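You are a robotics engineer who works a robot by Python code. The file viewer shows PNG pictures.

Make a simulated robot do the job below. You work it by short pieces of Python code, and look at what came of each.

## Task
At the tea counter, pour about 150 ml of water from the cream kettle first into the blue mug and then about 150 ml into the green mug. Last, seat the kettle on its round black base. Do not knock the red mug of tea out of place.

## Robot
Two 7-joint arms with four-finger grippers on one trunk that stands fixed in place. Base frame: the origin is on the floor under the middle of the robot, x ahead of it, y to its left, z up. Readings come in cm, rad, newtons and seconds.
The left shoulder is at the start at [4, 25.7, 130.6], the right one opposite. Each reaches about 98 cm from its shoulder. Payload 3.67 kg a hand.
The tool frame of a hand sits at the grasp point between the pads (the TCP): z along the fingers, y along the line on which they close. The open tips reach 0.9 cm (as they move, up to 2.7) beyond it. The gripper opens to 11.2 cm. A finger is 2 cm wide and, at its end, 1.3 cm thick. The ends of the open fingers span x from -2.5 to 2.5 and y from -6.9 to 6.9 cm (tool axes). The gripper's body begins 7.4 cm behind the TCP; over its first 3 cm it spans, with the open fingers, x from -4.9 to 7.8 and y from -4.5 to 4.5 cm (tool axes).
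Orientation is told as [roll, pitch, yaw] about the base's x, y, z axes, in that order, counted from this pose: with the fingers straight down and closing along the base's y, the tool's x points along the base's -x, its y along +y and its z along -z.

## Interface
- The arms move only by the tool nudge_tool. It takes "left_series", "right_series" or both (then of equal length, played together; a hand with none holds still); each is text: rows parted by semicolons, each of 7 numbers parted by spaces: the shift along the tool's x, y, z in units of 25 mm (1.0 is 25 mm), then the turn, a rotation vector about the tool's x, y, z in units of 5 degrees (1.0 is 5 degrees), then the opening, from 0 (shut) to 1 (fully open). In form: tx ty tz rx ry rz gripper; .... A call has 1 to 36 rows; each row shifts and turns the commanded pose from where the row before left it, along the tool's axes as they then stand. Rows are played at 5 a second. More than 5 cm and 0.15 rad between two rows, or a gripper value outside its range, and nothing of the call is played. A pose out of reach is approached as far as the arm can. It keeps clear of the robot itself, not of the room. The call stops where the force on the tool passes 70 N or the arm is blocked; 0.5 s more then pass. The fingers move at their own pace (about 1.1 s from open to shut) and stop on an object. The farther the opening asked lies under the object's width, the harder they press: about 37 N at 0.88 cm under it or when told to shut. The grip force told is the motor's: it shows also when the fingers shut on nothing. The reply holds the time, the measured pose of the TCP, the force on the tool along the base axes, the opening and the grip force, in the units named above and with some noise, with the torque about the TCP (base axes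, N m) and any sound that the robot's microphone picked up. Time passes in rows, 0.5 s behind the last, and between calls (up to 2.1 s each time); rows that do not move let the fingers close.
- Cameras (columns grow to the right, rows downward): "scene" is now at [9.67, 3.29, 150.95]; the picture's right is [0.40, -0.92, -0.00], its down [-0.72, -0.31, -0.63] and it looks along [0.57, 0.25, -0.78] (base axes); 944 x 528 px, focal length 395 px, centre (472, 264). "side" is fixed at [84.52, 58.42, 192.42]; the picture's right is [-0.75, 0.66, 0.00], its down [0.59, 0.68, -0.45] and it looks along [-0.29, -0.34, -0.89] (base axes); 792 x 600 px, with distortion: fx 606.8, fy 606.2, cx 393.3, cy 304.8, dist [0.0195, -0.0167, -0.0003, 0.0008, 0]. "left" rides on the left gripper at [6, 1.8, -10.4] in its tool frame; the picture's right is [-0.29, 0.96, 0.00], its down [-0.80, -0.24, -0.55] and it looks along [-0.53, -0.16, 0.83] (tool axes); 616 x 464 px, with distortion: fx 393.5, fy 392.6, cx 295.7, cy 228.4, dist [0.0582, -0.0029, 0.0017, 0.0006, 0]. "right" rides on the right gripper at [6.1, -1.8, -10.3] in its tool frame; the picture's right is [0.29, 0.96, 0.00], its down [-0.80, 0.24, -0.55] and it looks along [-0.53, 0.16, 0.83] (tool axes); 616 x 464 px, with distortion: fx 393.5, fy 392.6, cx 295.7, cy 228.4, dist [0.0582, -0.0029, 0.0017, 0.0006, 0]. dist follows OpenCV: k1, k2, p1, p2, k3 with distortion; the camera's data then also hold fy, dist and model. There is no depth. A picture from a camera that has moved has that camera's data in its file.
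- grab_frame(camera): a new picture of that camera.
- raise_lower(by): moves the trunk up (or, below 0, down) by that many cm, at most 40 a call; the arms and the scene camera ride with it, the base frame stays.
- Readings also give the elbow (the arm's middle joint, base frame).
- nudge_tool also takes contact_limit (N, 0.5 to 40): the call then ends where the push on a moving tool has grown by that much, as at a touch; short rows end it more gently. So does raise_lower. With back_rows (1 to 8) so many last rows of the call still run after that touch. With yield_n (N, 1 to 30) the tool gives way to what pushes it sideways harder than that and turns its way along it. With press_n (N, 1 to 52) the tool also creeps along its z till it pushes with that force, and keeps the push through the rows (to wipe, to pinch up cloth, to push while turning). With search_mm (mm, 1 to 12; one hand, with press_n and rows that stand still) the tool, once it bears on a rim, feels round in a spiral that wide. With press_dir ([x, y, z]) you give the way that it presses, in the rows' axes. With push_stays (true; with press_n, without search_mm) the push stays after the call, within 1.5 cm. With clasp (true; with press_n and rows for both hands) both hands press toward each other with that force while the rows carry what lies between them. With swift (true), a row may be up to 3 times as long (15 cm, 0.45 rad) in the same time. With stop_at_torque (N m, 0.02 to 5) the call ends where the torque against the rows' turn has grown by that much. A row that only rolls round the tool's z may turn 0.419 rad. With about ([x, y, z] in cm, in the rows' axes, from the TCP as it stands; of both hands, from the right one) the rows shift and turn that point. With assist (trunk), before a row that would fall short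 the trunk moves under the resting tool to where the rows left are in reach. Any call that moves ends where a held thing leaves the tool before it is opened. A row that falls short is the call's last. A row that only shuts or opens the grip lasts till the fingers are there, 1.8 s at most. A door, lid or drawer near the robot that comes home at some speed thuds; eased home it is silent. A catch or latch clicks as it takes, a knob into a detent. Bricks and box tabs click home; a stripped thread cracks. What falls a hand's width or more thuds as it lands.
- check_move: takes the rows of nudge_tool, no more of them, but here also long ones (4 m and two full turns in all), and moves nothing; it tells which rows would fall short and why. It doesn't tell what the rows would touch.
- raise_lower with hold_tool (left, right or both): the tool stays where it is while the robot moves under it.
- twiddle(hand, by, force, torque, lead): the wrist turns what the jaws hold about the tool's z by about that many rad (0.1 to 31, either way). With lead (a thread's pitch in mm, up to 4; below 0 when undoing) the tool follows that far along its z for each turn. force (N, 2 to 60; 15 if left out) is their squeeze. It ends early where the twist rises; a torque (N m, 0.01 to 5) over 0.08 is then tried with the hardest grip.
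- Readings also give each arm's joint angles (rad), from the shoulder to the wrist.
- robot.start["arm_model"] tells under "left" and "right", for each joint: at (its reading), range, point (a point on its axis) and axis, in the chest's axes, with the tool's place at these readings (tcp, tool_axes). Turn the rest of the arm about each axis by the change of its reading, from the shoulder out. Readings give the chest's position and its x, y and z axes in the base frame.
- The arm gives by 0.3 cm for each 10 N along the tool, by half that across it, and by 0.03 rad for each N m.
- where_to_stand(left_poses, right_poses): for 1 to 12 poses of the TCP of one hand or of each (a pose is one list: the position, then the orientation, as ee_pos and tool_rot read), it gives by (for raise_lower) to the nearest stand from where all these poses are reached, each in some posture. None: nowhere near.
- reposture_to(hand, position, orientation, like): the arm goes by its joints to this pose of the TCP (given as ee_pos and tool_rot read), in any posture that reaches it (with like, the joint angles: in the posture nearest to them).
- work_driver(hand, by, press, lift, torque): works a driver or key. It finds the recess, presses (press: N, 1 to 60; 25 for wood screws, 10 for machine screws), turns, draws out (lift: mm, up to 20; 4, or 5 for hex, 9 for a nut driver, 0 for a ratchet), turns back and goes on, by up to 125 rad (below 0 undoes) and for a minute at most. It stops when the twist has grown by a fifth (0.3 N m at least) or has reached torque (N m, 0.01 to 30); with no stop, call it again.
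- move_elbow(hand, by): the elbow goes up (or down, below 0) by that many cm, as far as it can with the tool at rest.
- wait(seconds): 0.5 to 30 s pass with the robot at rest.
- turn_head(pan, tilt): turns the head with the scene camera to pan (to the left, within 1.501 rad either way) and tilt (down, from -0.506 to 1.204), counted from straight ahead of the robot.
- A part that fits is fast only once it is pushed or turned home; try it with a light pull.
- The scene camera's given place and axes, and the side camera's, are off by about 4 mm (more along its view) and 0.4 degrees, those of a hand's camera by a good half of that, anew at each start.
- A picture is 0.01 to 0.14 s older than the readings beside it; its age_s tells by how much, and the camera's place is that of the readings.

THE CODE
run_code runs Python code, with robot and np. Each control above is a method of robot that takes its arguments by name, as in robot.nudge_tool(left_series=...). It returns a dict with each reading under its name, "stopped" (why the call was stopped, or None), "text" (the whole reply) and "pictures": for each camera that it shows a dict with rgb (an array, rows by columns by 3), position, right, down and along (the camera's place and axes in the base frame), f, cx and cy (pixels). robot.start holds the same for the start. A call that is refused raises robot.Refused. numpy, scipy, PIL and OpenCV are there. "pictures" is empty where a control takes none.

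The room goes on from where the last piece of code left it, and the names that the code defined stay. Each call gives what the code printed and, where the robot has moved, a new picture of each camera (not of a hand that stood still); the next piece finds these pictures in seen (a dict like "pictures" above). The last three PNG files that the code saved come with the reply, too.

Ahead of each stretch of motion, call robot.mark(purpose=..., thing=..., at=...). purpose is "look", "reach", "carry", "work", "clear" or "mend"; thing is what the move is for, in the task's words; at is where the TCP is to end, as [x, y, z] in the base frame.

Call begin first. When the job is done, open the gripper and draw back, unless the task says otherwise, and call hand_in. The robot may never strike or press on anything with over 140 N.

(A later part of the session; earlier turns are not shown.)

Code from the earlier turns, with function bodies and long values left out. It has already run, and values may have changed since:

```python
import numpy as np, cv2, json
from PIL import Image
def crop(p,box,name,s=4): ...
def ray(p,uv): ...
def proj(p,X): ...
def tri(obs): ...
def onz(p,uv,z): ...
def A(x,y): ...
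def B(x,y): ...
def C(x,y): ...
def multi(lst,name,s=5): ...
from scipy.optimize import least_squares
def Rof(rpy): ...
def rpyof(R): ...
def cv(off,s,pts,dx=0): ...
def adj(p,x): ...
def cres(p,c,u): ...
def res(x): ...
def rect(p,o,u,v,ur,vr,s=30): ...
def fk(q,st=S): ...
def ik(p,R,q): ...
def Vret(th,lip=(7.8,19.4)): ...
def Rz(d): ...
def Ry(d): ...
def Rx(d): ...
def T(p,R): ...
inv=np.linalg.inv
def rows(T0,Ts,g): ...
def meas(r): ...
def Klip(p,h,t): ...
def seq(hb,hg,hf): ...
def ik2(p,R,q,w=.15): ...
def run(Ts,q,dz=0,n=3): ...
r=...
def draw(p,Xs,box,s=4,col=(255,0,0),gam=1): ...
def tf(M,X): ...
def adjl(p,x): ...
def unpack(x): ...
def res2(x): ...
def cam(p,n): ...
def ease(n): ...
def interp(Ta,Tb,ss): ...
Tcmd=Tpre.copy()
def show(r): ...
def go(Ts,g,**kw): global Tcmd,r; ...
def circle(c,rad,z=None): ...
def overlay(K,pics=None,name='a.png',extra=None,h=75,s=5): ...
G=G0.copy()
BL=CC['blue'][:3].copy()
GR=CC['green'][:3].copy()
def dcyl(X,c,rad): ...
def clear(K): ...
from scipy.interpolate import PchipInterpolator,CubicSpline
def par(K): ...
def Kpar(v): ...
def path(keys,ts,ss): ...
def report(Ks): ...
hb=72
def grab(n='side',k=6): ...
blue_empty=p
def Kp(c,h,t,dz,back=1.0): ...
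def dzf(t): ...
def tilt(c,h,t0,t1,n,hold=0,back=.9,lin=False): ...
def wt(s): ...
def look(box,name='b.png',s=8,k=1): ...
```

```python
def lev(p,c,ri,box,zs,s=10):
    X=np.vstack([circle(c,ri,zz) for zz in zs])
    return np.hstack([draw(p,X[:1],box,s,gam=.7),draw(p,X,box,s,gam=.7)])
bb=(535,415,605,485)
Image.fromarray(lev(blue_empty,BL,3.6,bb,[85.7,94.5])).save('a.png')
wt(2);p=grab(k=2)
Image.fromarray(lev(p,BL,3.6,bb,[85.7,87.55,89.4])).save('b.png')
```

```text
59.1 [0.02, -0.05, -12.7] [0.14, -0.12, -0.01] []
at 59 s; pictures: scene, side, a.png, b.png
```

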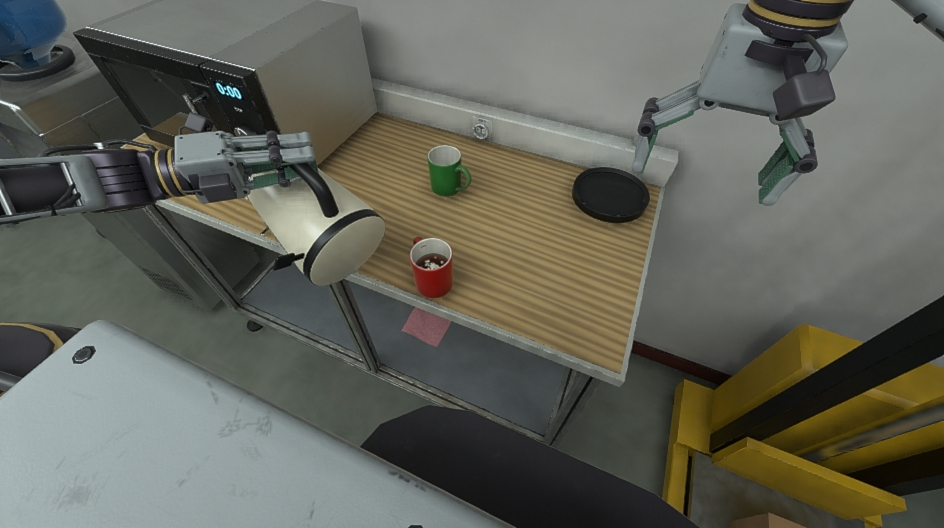

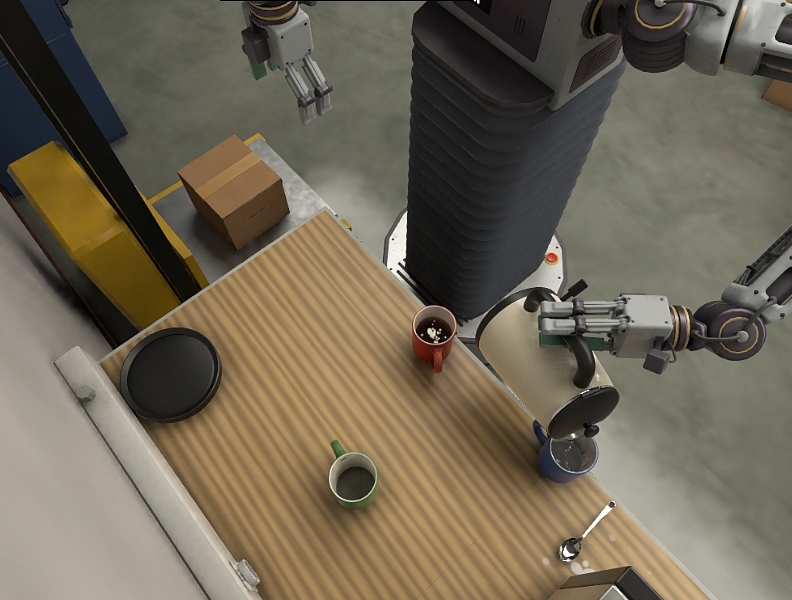

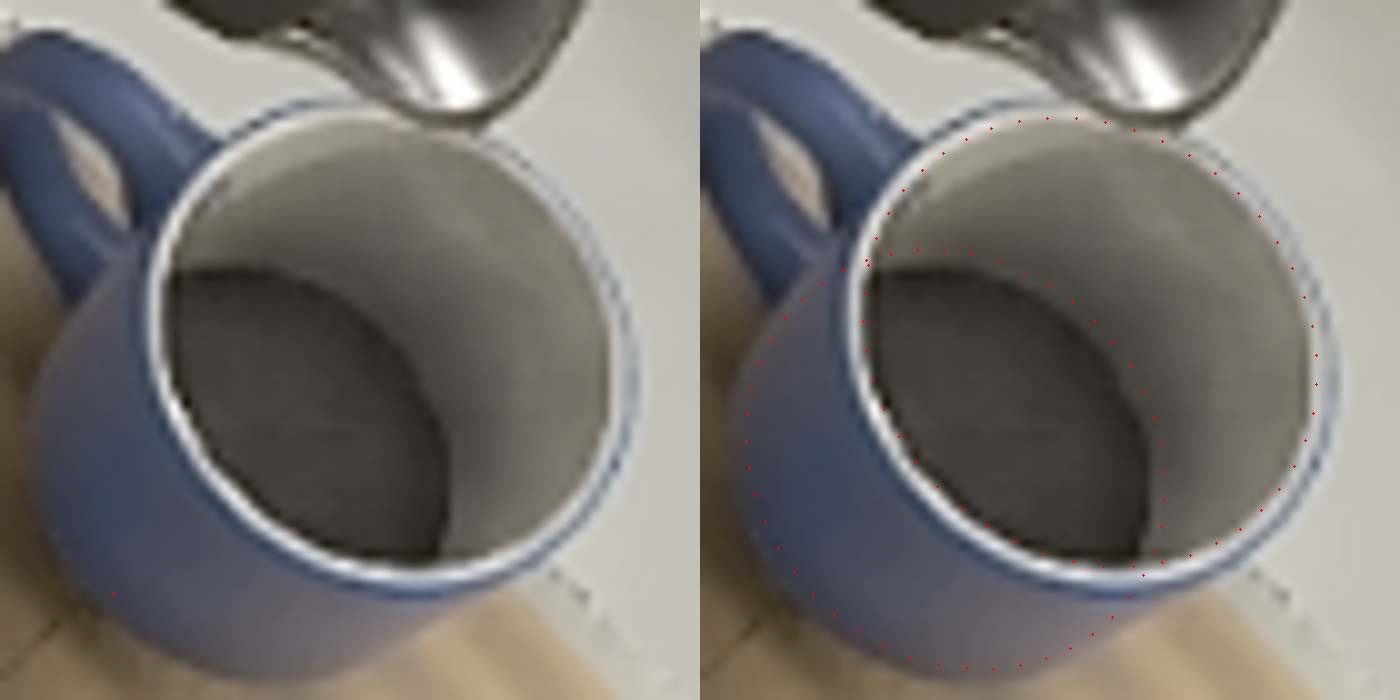

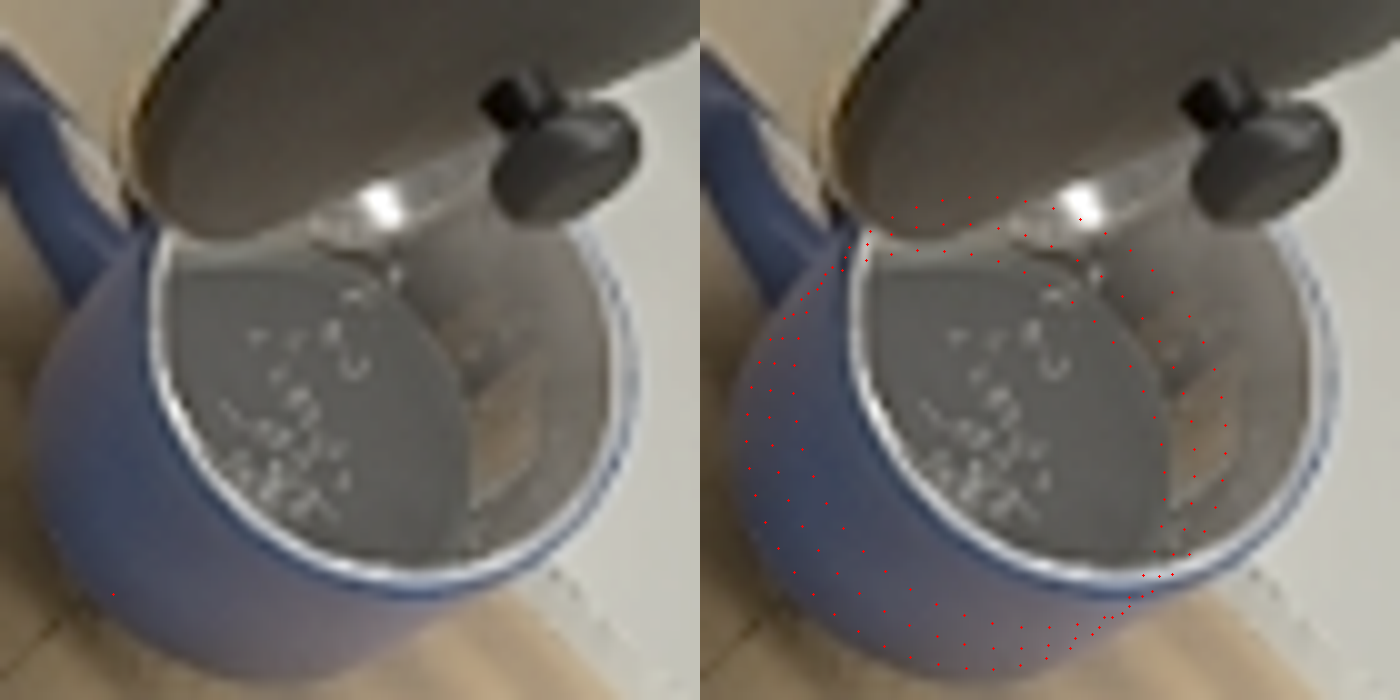

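```python
from scipy.ndimage import map_coordinates
def level(p,c,ri=3.5,span=(-55,55),zs=np.arange(84,92,.05)):
    d=c[:2]-p['position'][:2];a0=np.arctan2(d[1],d[0]);a=a0+np.radians(np.linspace(*span,60))
    im=p['rgb'].astype(float)[...,0];sc_=[]
    for zz in zs:
        v=[]
        for rr in(ri+.1,ri-.1):
            u=proj(p,np.c_[c[0]+rr*np.cos(a),c[1]+rr*np.sin(a),np.full(len(a),zz)])
            v.append(np.log(map_coordinates(im,[u[:,1],u[:,0]],order=1)))
        sc_.append(np.mean(np.clip(v[0]-v[1],-.35,.35)))
    sc_=np.array(sc_);i=sc_.argmax();m=(sc_>.7*sc_[i])&(abs(zs-zs[i])<.9)
    return round(float((zs[m]*(sc_[m]-.7*sc_[i])).sum()/(sc_[m]-.7*sc_[i]).sum()),2),round(float(sc_[i]),2)
print(level(blue_empty,BL),level(p,BL))
tilt(BL,hb,75.8,78.3,6,0,back=1.1);wt(2);p=look((525,400,625,500),'a.png');print(level(p,BL));wt(2);p=grab(k=1);print(level(p,BL))
Image.fromarray(lev(p,BL,3.5,bb,[85.5,87.5,89.5])).save('b.png')
```

```text
(85.2, 0.35) (85.5, 0.1)
stopped None
t: 63.1
left_ee_pos: [44.04, 47.63, 115.34]
left_tool_rot: [1.498, 0.128, -2.374]
left_wrist_force: [-0.1, 0.3, -12.5]
left_torque: [0.22, -0.12, 0.0]
left_opening: 2.23
left_grasp_force: 36.7
left_joint angles: [1.031, 2.019, -1.55, 1.993, 0.386, 0.897, -0.754]
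left_elbow: [-6.44, 58.9, 136.98]
left joints allow a turn about the tool's z of: [3.316, -4.189]
chest position: [0.57, 0.44, 130.48]
err [0.   0.03 0.14] [-0.02  0.11  0.01]
kettle [47.56 58.96 96.96 72.5  78.36  0.5 ]
65.1 [0.02, -0.08, -12.36] [0.22, -0.1, 0.03] []
(85.67, 0.1)
67.4 [0.01, -0.21, -12.07] [0.21, -0.13, 0.01] []
(85.86, 0.09)
at 67 s; pictures: scene, left, side, a.png, b.png
```

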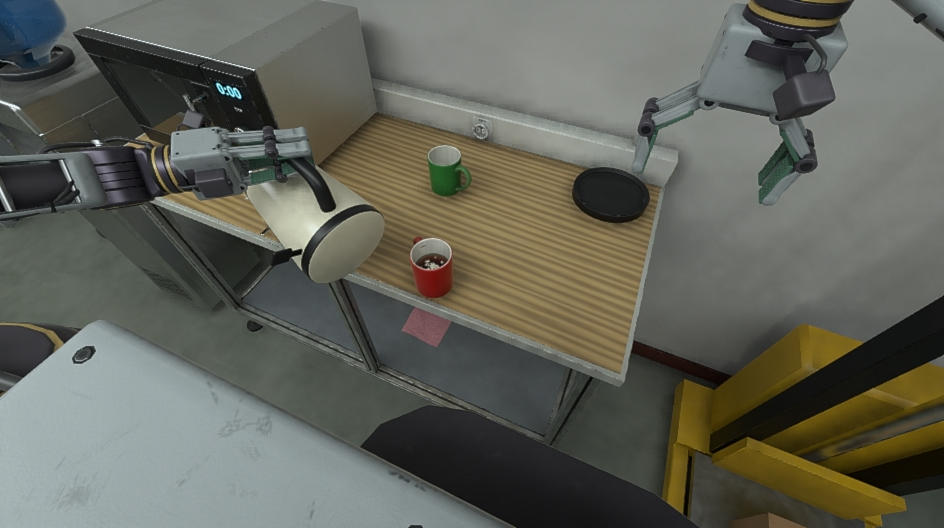

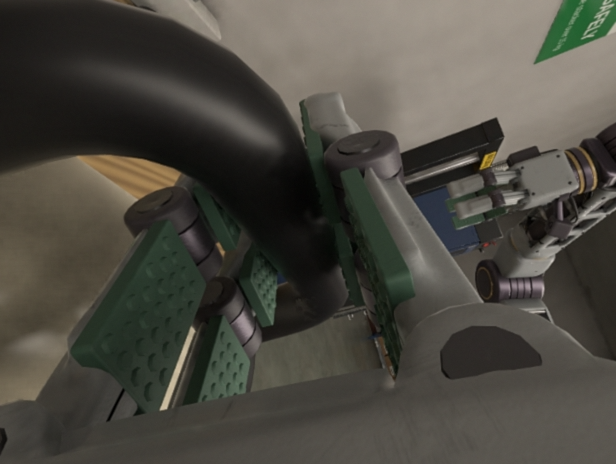

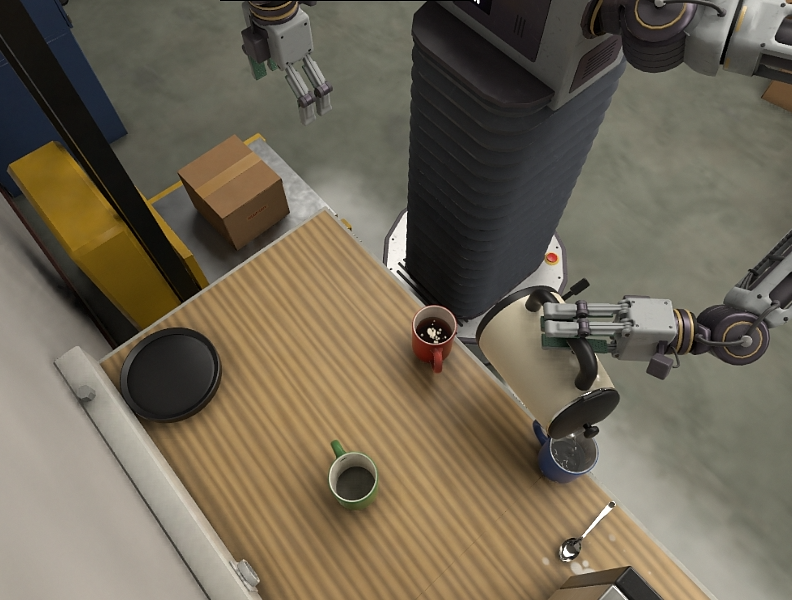

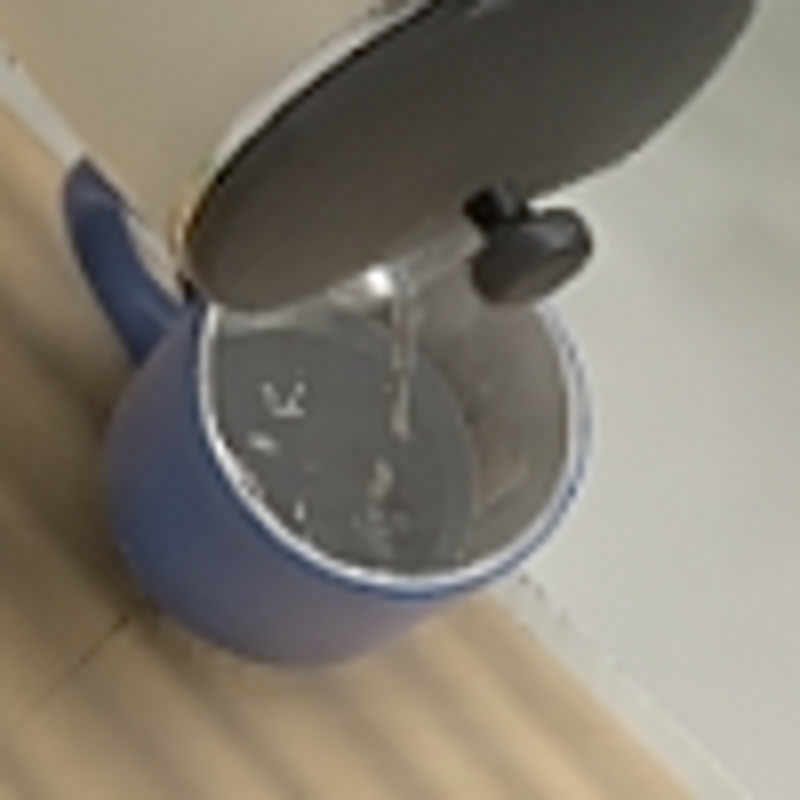

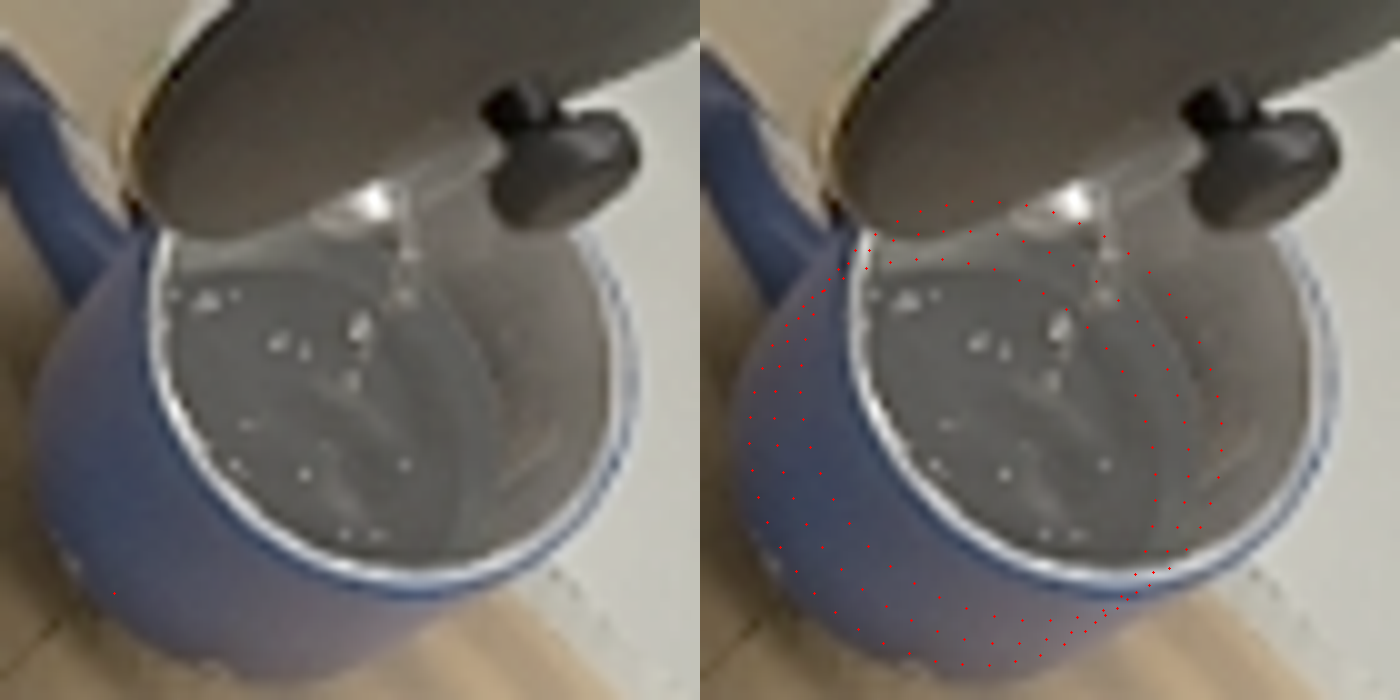

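```python
def prof(p,c,ri=3.5,span=(-10,50),zs=np.arange(84,92,.25)):
    d=c[:2]-p['position'][:2];a0=np.arctan2(d[1],d[0]);a=a0-np.radians(np.linspace(*span,60))
    im=p['rgb'].astype(float);o=[]
    for zz in zs:
        u=proj(p,np.c_[c[0]+ri*np.cos(a),c[1]+ri*np.sin(a),np.full(len(a),zz)])
        v=[map_coordinates(im[...,k],[u[:,1],u[:,0]],order=1) for k in range(3)]
        o.append([zz,np.median(v[1]),np.median((v[0]-(v[1]+v[2])/2)/v[1])*100])
    return np.array(o)
def lv(p,c,**k):
    o=prof(p,c,**k);lo=np.median(o[2:8,2]);hi=np.median(o[-7:,2]);m=(lo+hi)/2
    i=np.where(o[:,2]<m)[0].max();i=min(i,len(o)-2);return round(float(np.interp(m,o[i:i+2,2],o[i:i+2,0])),2)
print(lv(p,BL));p67=p
wt(2);p=grab(k=2);print(lv(p,BL));print(prof(p,BL).round(1).T)
Image.fromarray(lev(p,BL,3.5,(530,420,605,495),[85.2,89.1])).save('b.png')
```

```text
88.38
71.6 [-0.04, 0.11, -11.84] [0.25, -0.13, -0.01] []
88.79
[[84.  84.2 84.5 84.8 85.  85.2 85.5 85.8 86.  86.2 86.5 86.8 87.  87.2 87.5 87.8 88.  88.2 88.5 88.8 89.  89.2 89.5 89.8 90.  90.2 90.5 90.8 91.
  91.2 91.5 91.8]
 [56.5 56.  56.  56.  56.  56.  56.  56.3 57.2 58.7 59.9 61.1 61.6 61.3 60.7 60.5 60.8 62.1 63.6 63.8 61.5 59.4 58.5 60.2 61.8 63.8 64.7 65.8 66.7
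  67.8 68.9 70.3]
 [ 5.   4.9  4.8  4.8  5.   5.1  4.9  5.   4.9  4.8  4.5  4.2  3.8  3.4  3.5  4.1  4.7  5.   6.   7.9 10.  11.4 12.2 12.4 12.2 12.2 11.6 11.2 11.6
  11.6 11.4 11.4]]
at 72 s; pictures: scene, side, b.png
```

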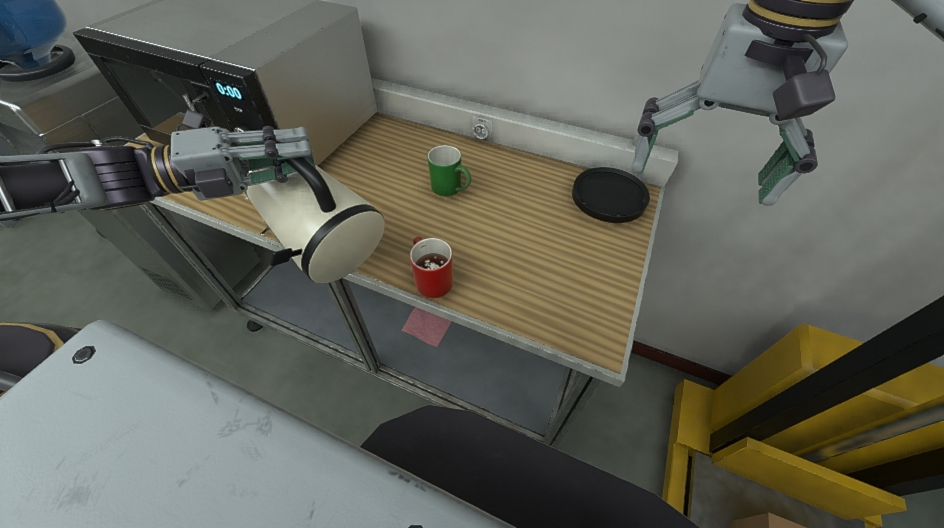

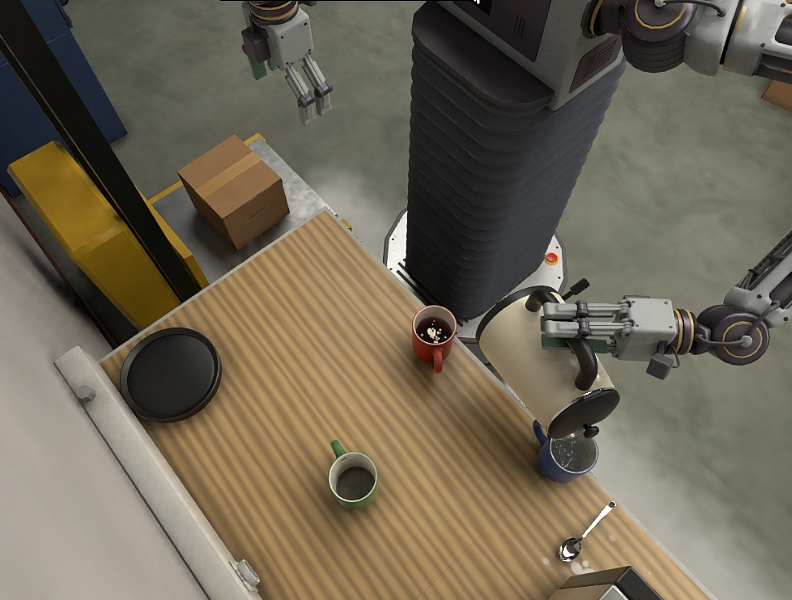

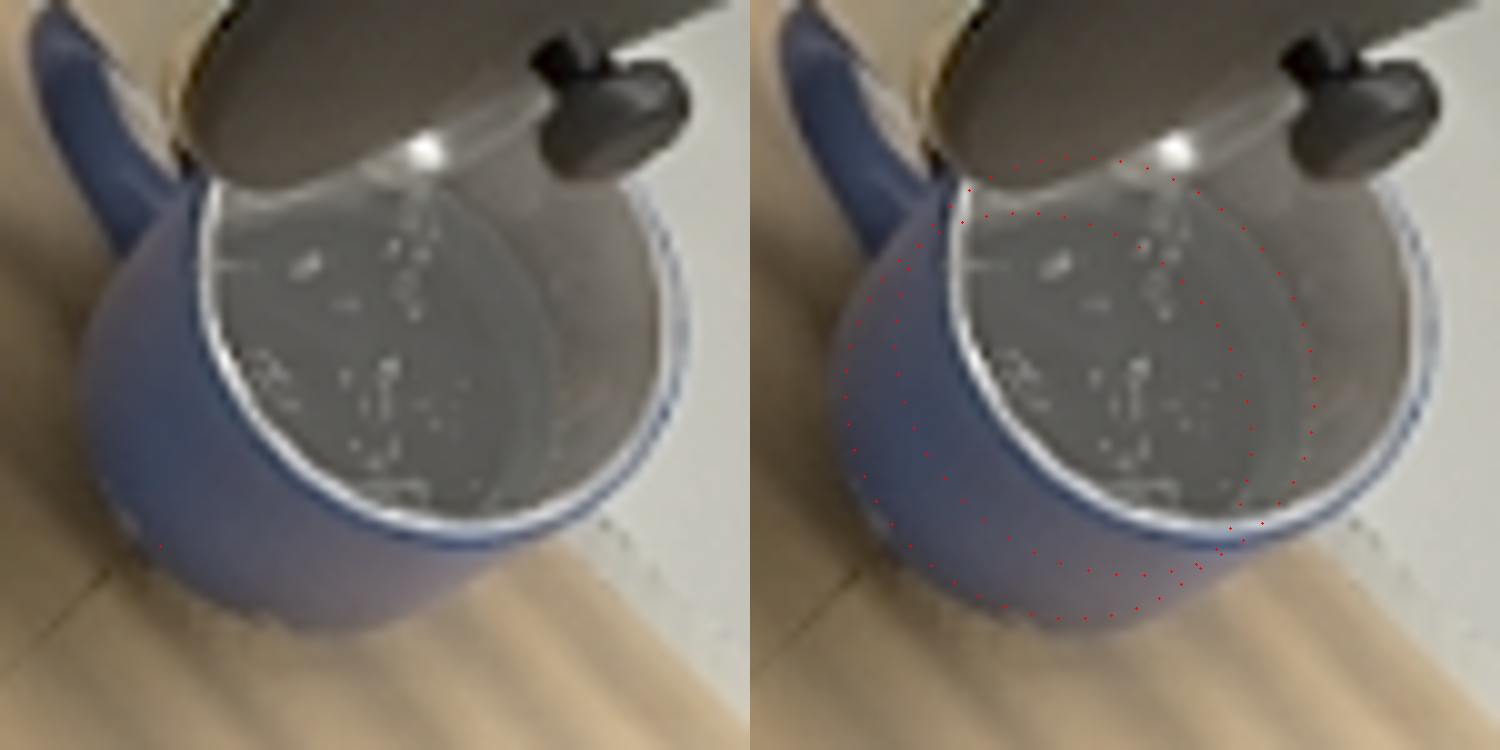

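```python
tilt(BL,hb,78.3,78.75,2,0,back=1.1);wt(2.5)
tilt(BL,hb,78.75,68,7,0,back=1.1);wt(5)
p=grab(k=4);print(lv(p,BL));blue_full=p
Image.fromarray(lev(p,BL,3.5,(530,420,605,495),[85.2,89.3])).save('b.png')
```

```text
stopped None
t: 74.7
left_ee_pos: [44.0, 47.71, 115.41]
left_tool_rot: [1.502, 0.125, -2.373]
left_wrist_force: [0.3, -0.1, -11.9]
left_torque: [0.24, -0.14, 0.02]
left_opening: 2.23
left_grasp_force: 36.7
left_joint angles: [1.03, 2.018, -1.546, 1.986, 0.386, 0.904, -0.747]
left_elbow: [-6.44, 58.9, 136.98]
left joints allow a turn about the tool's z of: [3.316, -4.189]
chest position: [0.55, 0.43, 130.48]
err [-0.08 -0.02  0.13] [ 0.12 -0.06  0.04]
kettle [47.52 58.95 96.98 71.94 78.61 -0.1 ]
77.3 [-0.18, 0.02, -12.08] [0.2, -0.11, -0.02] []
stopped None
t: 79.1
left_ee_pos: [42.96, 44.44, 113.17]
left_tool_rot: [1.412, 0.283, -2.393]
left_wrist_force: [-0.2, -0.3, -12.2]
left_torque: [-0.05, -0.03, 0.0]
left_opening: 2.23
left_grasp_force: 36.8
left_joint angles: [1.038, 2.049, -1.574, 2.1, 0.337, 0.77, -0.915]
left_elbow: [-7.34, 58.42, 137.25]
left joints allow a turn about the tool's z of: [3.142, -4.363]
chest position: [0.53, 0.4, 130.48]
err [-0.12 -0.22  0.02] [-0.21  0.17 -0.05]
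kettle [47.43 58.66 97.16 72.2  68.25  0.27]
84.2 [-0.02, 0.01, -11.81] [-0.01, -0.07, 0.01] []
89.09
at 84 s; pictures: scene, left, side, b.png
```

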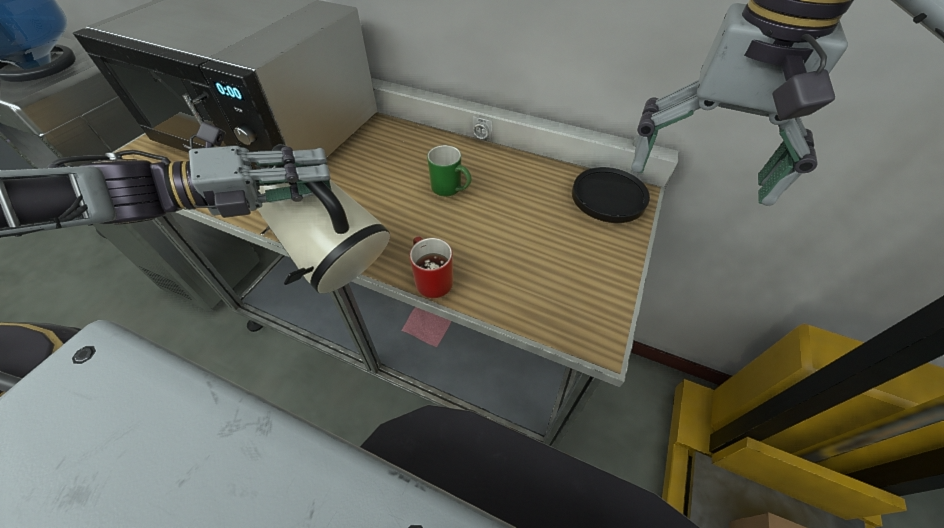

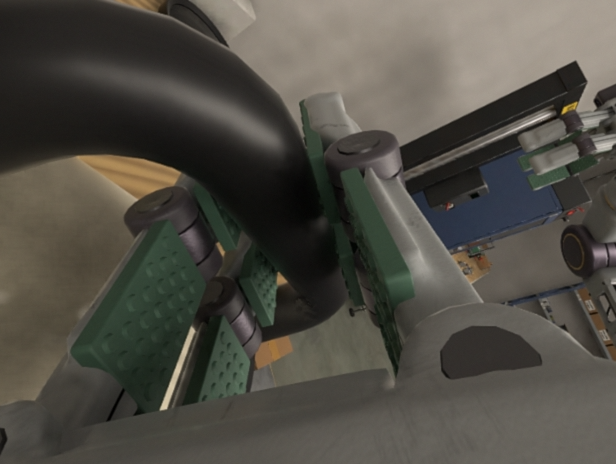

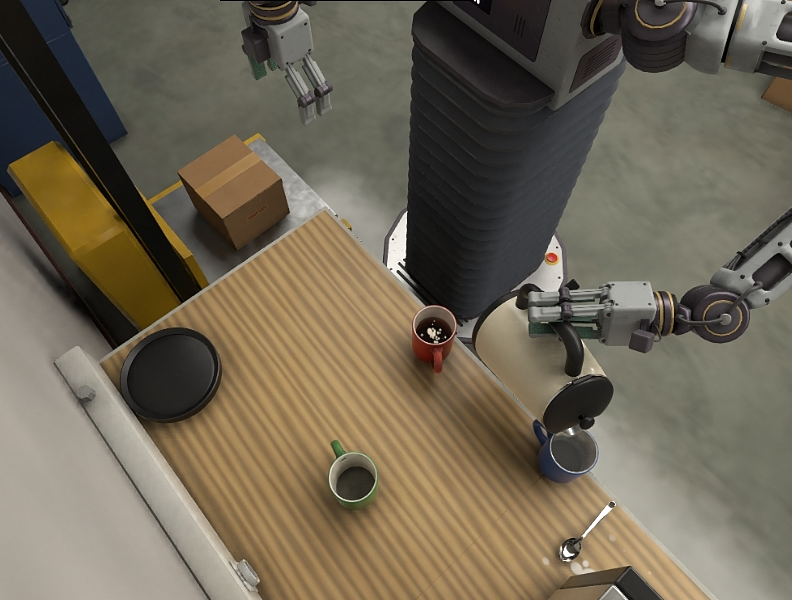

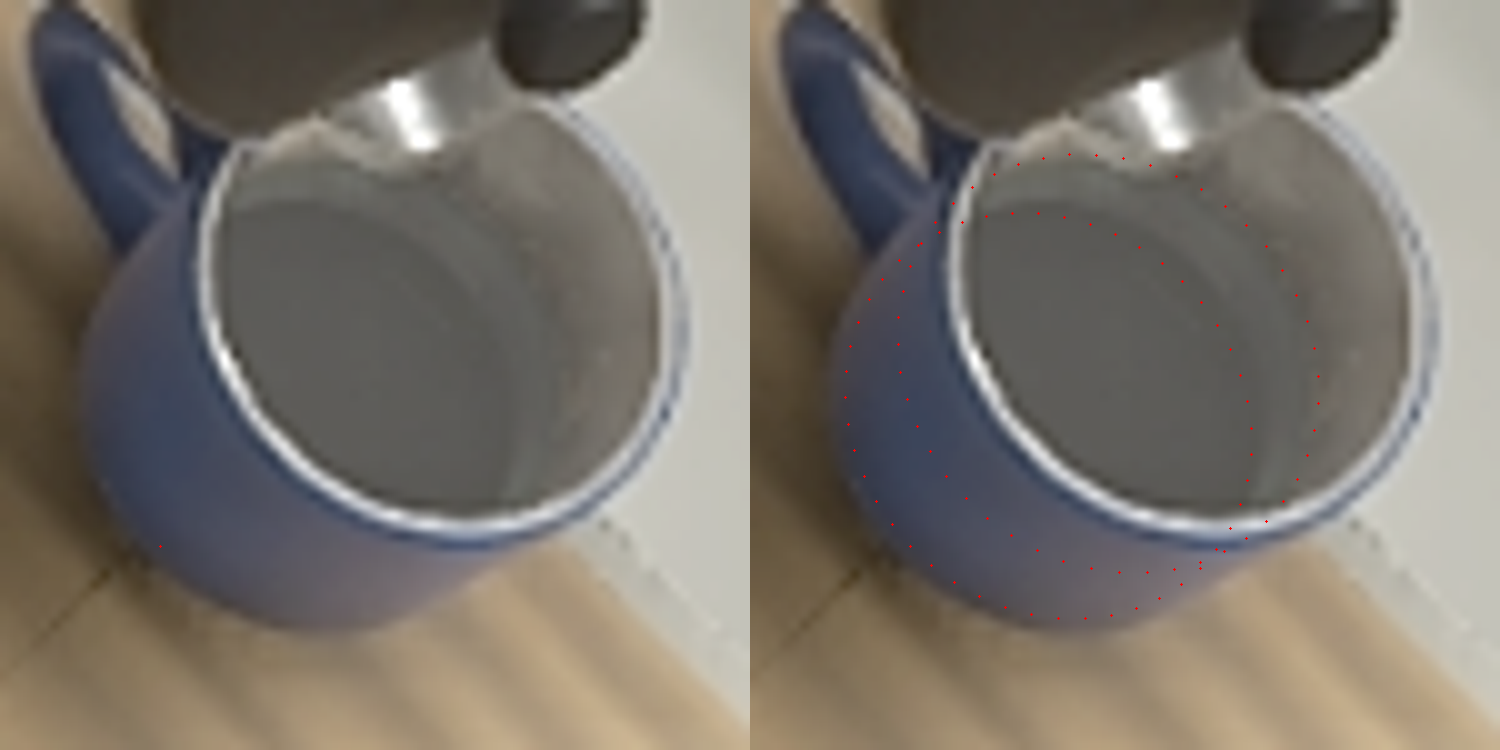

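```python
ths=np.arange(60,93,1.);VR=np.array([Vret(t,(5.9,18)) for t in ths]);print(dict(zip(ths[10:],VR[10:].round())))
hist=[(40,70),(40.3,70),(41.4,73.55),(49.3,73.55),(50.3,75.85),(61.6,75.85),(62.8,78.35),(74,78.35),(74.4,78.62),(77.5,78.62),(78.9,68),(90,68)]
def simf(hist,V0,k,n,t0=None):
    h=np.array(hist);ts=np.arange(h[0,0],h[-1,0],.05);V=V0;o=[]
    vr=np.interp(np.interp(ts,h[:,0],h[:,1]),ths,VR)
    for v in vr:
        V-=.05*k*(max(V-v,0)/100)**n;o.append(V0-V)
    return ts,np.array(o)
data=[(46,-4,11),(47,5,4),(51.9,17,11),(53.9,26,11),(58.1,41,11),(59.1,46,6),(64.1,75,11),(66.4,105,11),(67.4,109,3),(70.6,128,11),(71.7,124,3),(76,104,10),(82,131,8),(84,134,3)]
FM={}
for n in(1.5,2.5):
    def f(x):
        ts,o=simf(hist,x[0],x[1],n);return [(np.interp(t,ts,o)-v)/s for t,v,s in data]
    s=least_squares(f,[600,20]);print(n,s.x,np.round(s.fun,1));FM[n]=s.x
    V1=s.x[0]-simf(hist,*s.x,n)[1][-1]
    for th,hold in[(79.5,2),(79.8,2),(80,2),(80,1.5)]:
        print(th,hold,simf([(0,68),(1.2,th-1.5),(1.6,th),(1.6+hold,th),(2+hold,th-1.5),(3.2+hold,68)],V1,s.x[1],n)[1][-1].round(1))
```

```text
{np.float64(70.0): np.float64(649.0), np.float64(71.0): np.float64(612.0), np.float64(72.0): np.float64(575.0), np.float64(73.0): np.float64(539.0), np.float64(74.0): np.float64(504.0), np.float64(75.0): np.float64(469.0), np.float64(76.0): np.float64(433.0), np.float64(77.0): np.float64(402.0), np.float64(78.0): np.float64(370.0), np.float64(79.0): np.float64(339.0), np.float64(80.0): np.float64(309.0), np.float64(81.0): np.float64(279.0), np.float64(82.0): np.float64(251.0), np.float64(83.0): np.float64(223.0), np.float64(84.0): np.float64(196.0), np.float64(85.0): np.float64(171.0), np.float64(86.0): np.float64(146.0), np.float64(87.0): np.float64(123.0), np.float64(88.0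): np.float64(101.0), np.float64(89.0): np.float64(81.0), np.float64(90.0): np.float64(64.0), np.float64(91.0): np.float64(44.0), np.float64(92.0): np.float64(28.0)}
1.5 [497.0263782   31.07598511] [ 0.4 -1.2  0.3  0.5  0.2 -0.1  0.7 -0.1 -0.  -0.7 -0.6  2.6  0.2 -0.4]
79.5 2 13.3
79.8 2 17.9
80 2 21.1
80 1.5 17.8
2.5 [516.99792717  26.70259375] [ 0.4 -1.2  0.2  0.4  0.2 -0.2  0.9 -0.1 -0.  -0.8 -0.7  2.6  0.3 -0.2]
79.5 2 12.6
79.8 2 17.1
80 2 20.5
80 1.5 17.3
at 84 s; pictures: none, as the robot has not moved
```

```python
def play(c,h,keys,back=1.1):
    k=np.array(keys,float);f=PchipInterpolator(k[:,0],k[:,1]);tt=np.arange(.2,k[-1,0]+.01,.2)
    go([Kp(c,h,float(f(t)),dzf(float(f(t))),back)@G for t in tt],0);print('kettle',par(meas(r)@inv(G)).round(2))
play(BL,hb,[(0,68),(.2,68.7),(1.2,78.3),(1.6,79.85),(3.6,79.85),(4,78.3),(4.8,72.5),(5,72)])
wt(5);p=grab(k=4);print(lv(p,BL));blue_full=p
Image.fromarray(lev(p,BL,3.5,(530,420,605,495),[85.2,89.5])).save('b.png')
```

```text
stopped None
t: 89.6
left_ee_pos: [43.46, 45.71, 113.93]
left_tool_rot: [1.445, 0.22, -2.385]
left_wrist_force: [0.3, 0.7, -11.9]
left_torque: [0.12, -0.09, 0.0]
left_opening: 2.23
left_grasp_force: 36.7
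left_joint angles: [1.025, 2.039, -1.555, 2.058, 0.358, 0.826, -0.85]
left_elbow: [-6.84, 58.54, 137.18]
left joints allow a turn about the tool's z of: [3.142, -4.363]
chest position: [0.55, 0.41, 130.48]
err [ 0.02 -0.04  0.02] [-0.21  0.32 -0.07]
kettle [47.54 58.83 96.91 72.67 72.3   0.78]
94.6 [0.04, 0.03, -11.71] [0.08, -0.09, 0.0] []
89.7
at 95 s; pictures: scene, left, side, b.png
```

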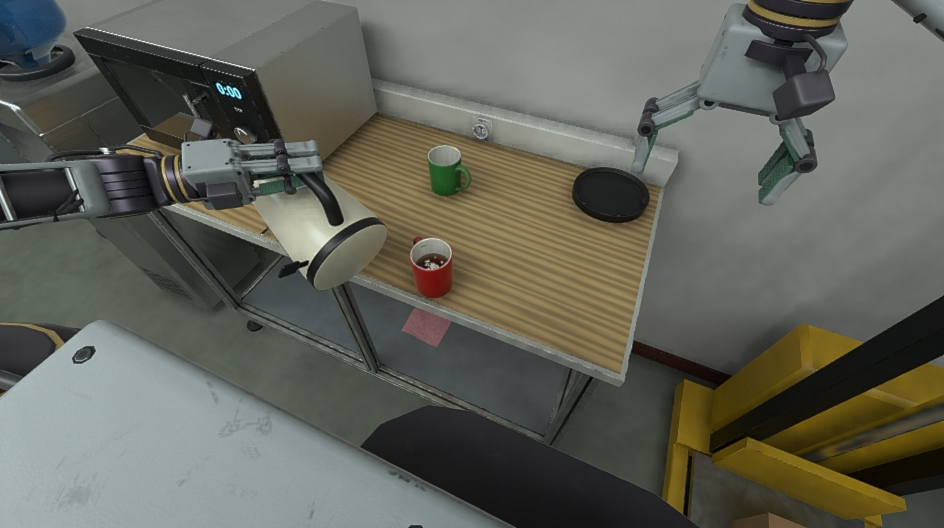

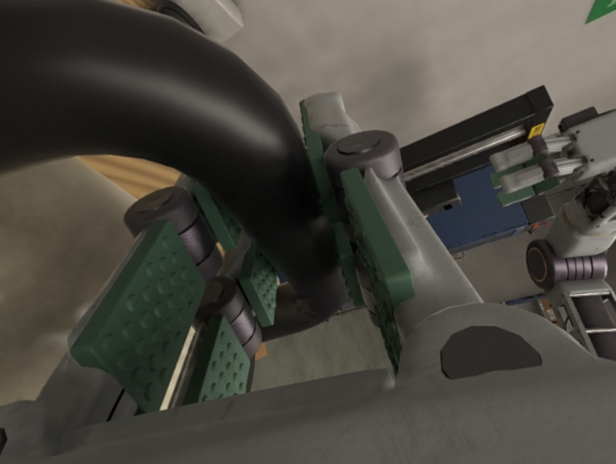

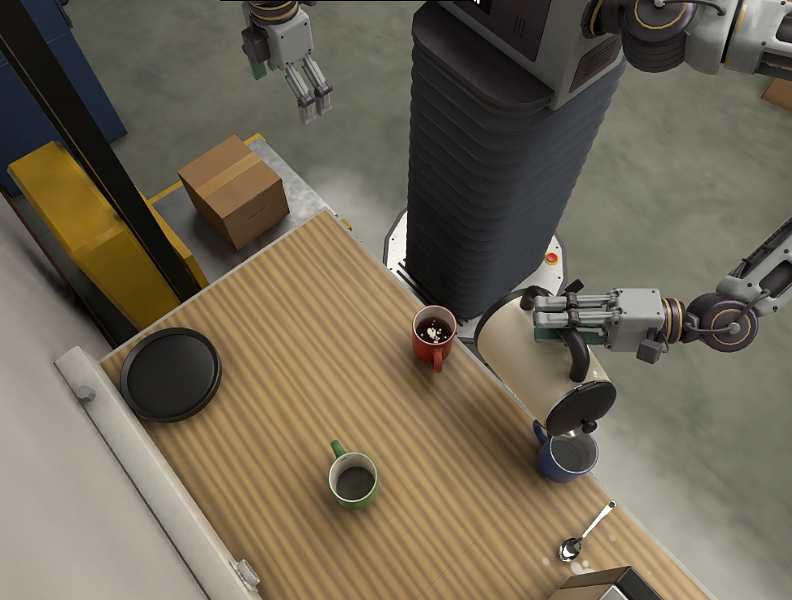

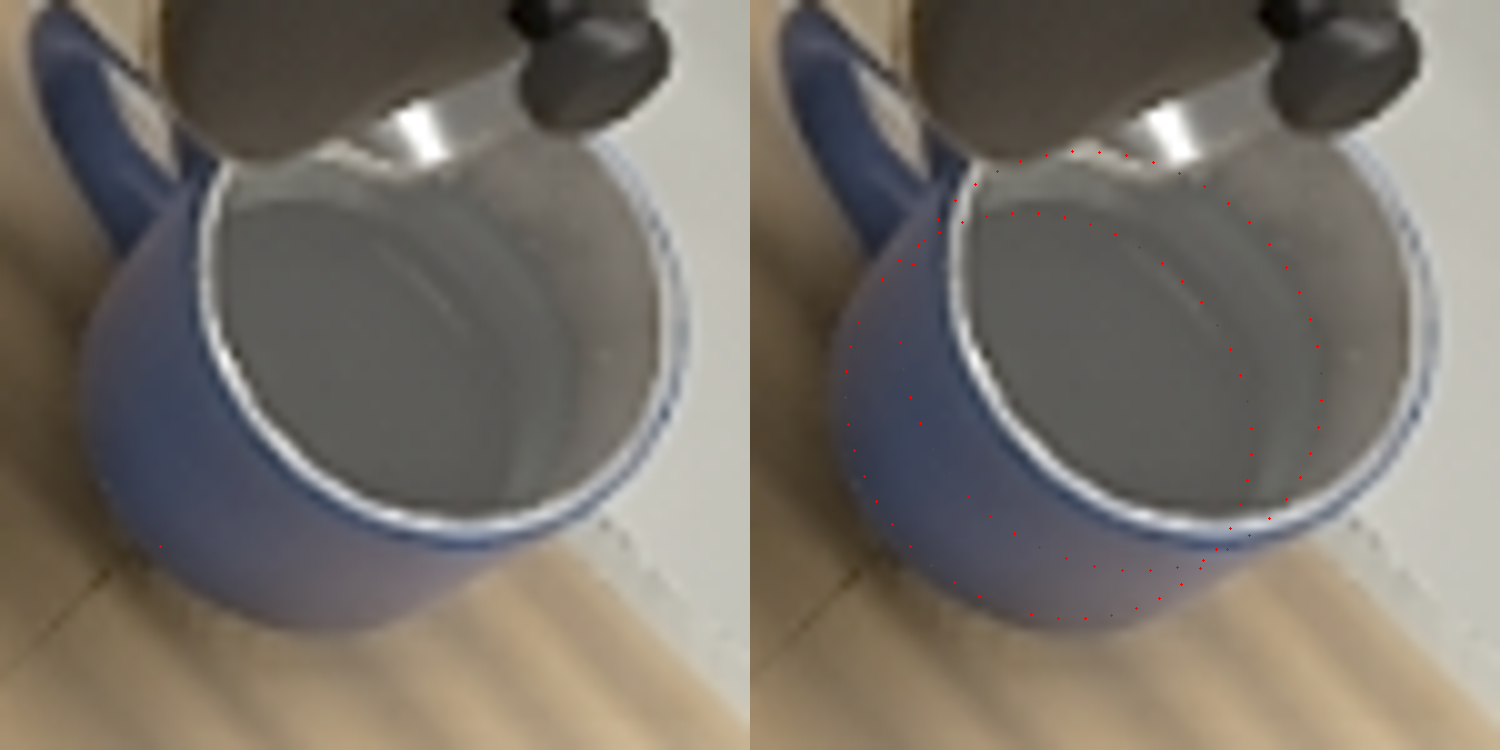

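```python
hg=66
k0=par(Tcmd@inv(G));k1=par(Kp(GR,hg,72,dzf(72)+.5,1.1))
keys=[k0,[48.6,58,104.5,72,62,0],[57,52.5,108.5,70.5,60,0],[69,44.5,108,68,60,0],[76,39.9,103,66.3,64,0],k1]
Ks=path(keys,[0,.17,.38,.64,.86,1],ease(30));report(Ks)
ext=[Kp(GR,hg,87,2.3),Kp(GR,hg,55,9),Kpar(np.r_[87,25,111,52,20,0]),T([88,4,91],Rz(33)),T([90.6,2.2,86.5],Rz(28))]
print(robot.check_move(left_series=rows(Tcmd,[K@G for K in Ks+ext],0))['text'])
```

```text
[47.6 58.9 97.1 72.  71.7  0. ] [ 43.4  45.7 114. ] [ 4.5  2.5 24.3  6.2] 0.1 0.3
[47.6 58.9 97.7 72.  71.   0. ] [ 43.3  45.5 114.4] [ 4.6  3.  24.4  6.4] 0.4 0.8
[47.6 58.9 98.5 72.  69.8  0. ] [ 43.3  45.1 114.9] [ 4.8  3.7 24.4  6.9] 0.6 1.2
[47.7 58.8 99.6 72.  68.2  0. ] [ 43.2  44.6 115.6] [ 5.   4.5 24.5  7.4] 0.8 1.6
[ 47.8  58.7 100.8  72.   66.4   0. ] [ 43.2  44.  116.3] [ 5.2  5.3 24.6  8.1] 1.0 1.8
[ 48.   58.5 102.2  72.   64.5   0. ] [ 43.2  43.4 117.2] [ 5.5  6.2 24.6  8.9] 1.1 1.9
[ 48.3  58.3 103.5  72.   62.9   0. ] [ 43.4  42.7 118. ] [ 5.8  7.1 24.6  9.7] 1.1 1.6
[ 48.7  57.9 104.6  72.   61.9   0. ] [ 43.7  42.1 118.9] [ 6.   8.  24.5 10.6] 1.1 1.0
[ 49.6  57.3 105.7  71.9  61.3  -0. ] [ 44.5  41.4 119.8] [ 6.   9.  23.9 11.5] 1.5 0.6
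[ 51.2  56.2 106.9  71.6  60.7  -0. ] [ 46.   40.2 120.8] [ 5.8 10.2 22.8 12.4] 2.1 0.6
[ 53.4  54.8 107.8  71.2  60.3   0. ] [ 48.   38.7 121.6] [ 5.5 11.7 21.3 13.3] 2.6 0.6
[ 55.7  53.3 108.4  70.7  60.    0. ] [ 50.2  37.2 122.1] [ 5.3 13.2 19.7 13.8] 2.7 0.5
[ 57.9  51.9 108.5  70.3  60.    0. ] [ 52.3  35.8 122.2] [ 5.1 14.5 18.2 13.9] 2.5 0.4
[ 60.2  50.4 108.5  69.9  60.   -0. ] [ 54.5  34.3 122.2] [ 5.  16.  16.6 13.8] 2.7 0.5
[ 62.7  48.7 108.4  69.4  60.    0. ] [ 56.8  32.7 122.1] [ 5.1 17.8 15.1 13.8] 2.8 0.5
[ 65.1  47.1 108.3  68.9  60.    0. ] [ 59.1  31.1 122. ] [ 5.4 19.7 13.5 13.7] 2.8 0.5
[ 67.4  45.6 108.1  68.4  60.    0. ] [ 61.2  29.7 121.8] [ 6.  21.6 12.3 13.5] 2.6 0.5
[ 69.3  44.3 108.   67.9  60.   -0. ] [ 63.   28.5 121.7] [ 6.8 23.3 11.3 13.3] 2.2 0.4
[ 71.1  43.1 107.4  67.5  60.3   0. ] [ 64.8  27.4 121.2] [ 7.5 24.8 10.3 12.9] 2.1 0.5
[ 72.9  41.9 106.4  67.1  61.   -0. ] [ 66.4  26.4 120.5] [ 8.1 26.   9.3 12.1] 2.1 0.8
[ 74.3  41.  105.3  66.7  62.    0. ] [ 67.9  25.7 119.6] [ 8.8 27.   8.3 11.2] 1.8 1.0
[ 75.4  40.3 104.1  66.5  63.   -0. ] [ 69.   25.3 118.6] [ 9.3 27.6  7.4 10.3] 1.5 1.1
[ 76.   39.9 102.9  66.3  64.1  -0. ] [ 69.7  25.2 117.8] [ 9.5 27.9  6.6  9.5] 1.1 1.1
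[ 76.4  39.6 101.8  66.2  65.4  -0. ] [ 70.2  25.2 117.1] [ 9.6 27.9  5.8  8.8] 0.9 1.3
[ 76.7  39.4 100.7  66.1  67.    0. ] [ 70.7  25.4 116.4] [ 9.7 27.8  5.1  8.2] 0.9 1.6
[76.9 39.3 99.6 66.  68.6 -0. ] [ 71.   25.7 115.7] [ 9.7 27.7  4.4  7.6] 0.8 1.6
[77.  39.2 98.7 66.  70.  -0. ] [ 71.3  26.  115.2] [ 9.7 27.5  3.8  7.2] 0.7 1.4
[77.1 39.2 98.  66.  71.1 -0. ] [ 71.5  26.3 114.7] [ 9.6 27.4  3.3  6.8] 0.5 1.1
[77.1 39.2 97.6 66.  71.8  0. ] [ 71.6  26.5 114.5] [ 9.6 27.3  2.9  6.6] 0.3 0.7
[77.1 39.2 97.4 66.  72.  -0. ] [ 71.6  26.5 114.4] [ 9.6 27.2  2.8  6.5] 0.1 0.2
every row is in reach
at 95 s; pictures: scene, side
```

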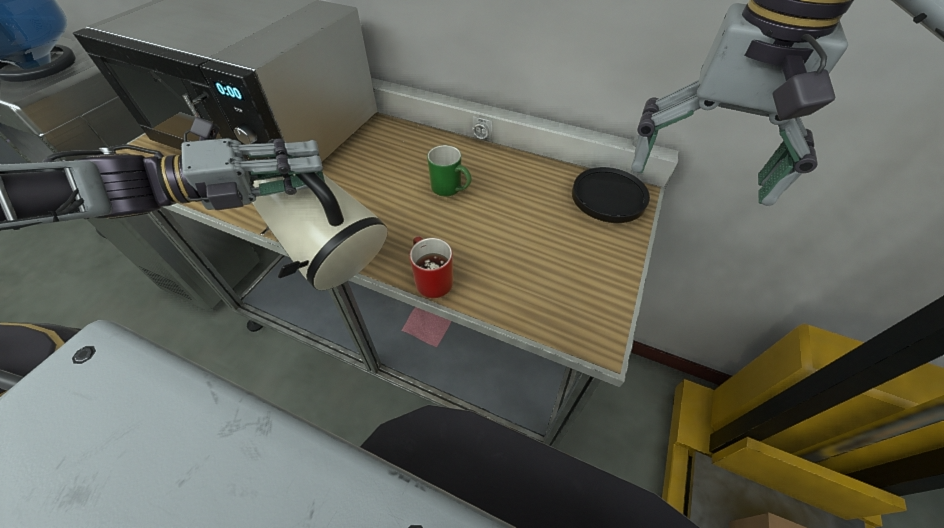

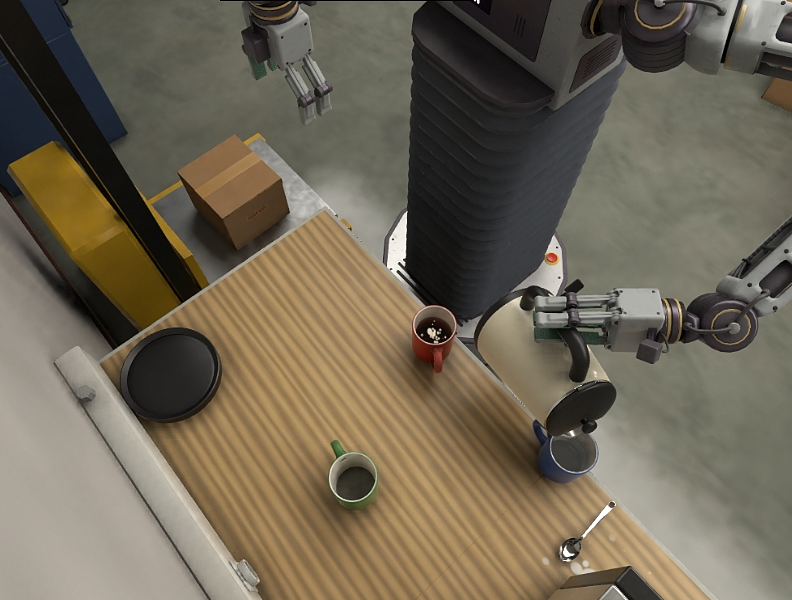

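```python
green_empty=grab(k=4)
keys=[k0,[48.6,58,105.5,72,59,0],[57,52.5,109.8,70.5,55,0],[69,44.5,109,68,55,0],[76,39.9,103.5,66.3,62,0],k1]
Ks=path(keys,[0,.17,.38,.64,.86,1],ease(32));print(np.min([clear(K) for K in Ks],0))
robot.mark(purpose='carry',thing='cream kettle',at=(Ks[-1]@G)[:3,3].tolist())
go([K@G for K in Ks],0);print(par(meas(r)@inv(G)));wt(4)
pics={n:robot.grab_frame(camera=n)['pictures'][n] for n in('scene','side')}
overlay(meas(r)@inv(G),pics,extra=circle(GR,3.91),h=90,s=4)
```

```text
[4.5 2.5 2.8 6.2]
stopped None
t: 102.4
left_ee_pos: [71.5, 26.57, 114.5]
left_tool_rot: [1.448, 0.226, -2.487]
left_wrist_force: [0.6, 0.3, -11.6]
left_torque: [0.06, -0.1, -0.01]
left_opening: 2.23
left_grasp_force: 36.9
left_joint angles: [0.606, 0.974, -0.583, 1.588, -0.862, 0.599, 0.145]
left_elbow: [18.36, 53.99, 114.62]
left joints allow a turn about the tool's z of: [3.316, -4.014]
chest position: [0.65, 0.21, 130.53]
err [-0.1   0.05  0.13] [-0.1  -0.04  0.04]
[77.01196264 39.22442382 97.53033604 65.81084766 72.07555479 -0.24603793]
106.4 [-0.1, 0.12, -11.53] [0.06, -0.09, 0.02] []
at 106 s; pictures: scene, left, side, a.png
```

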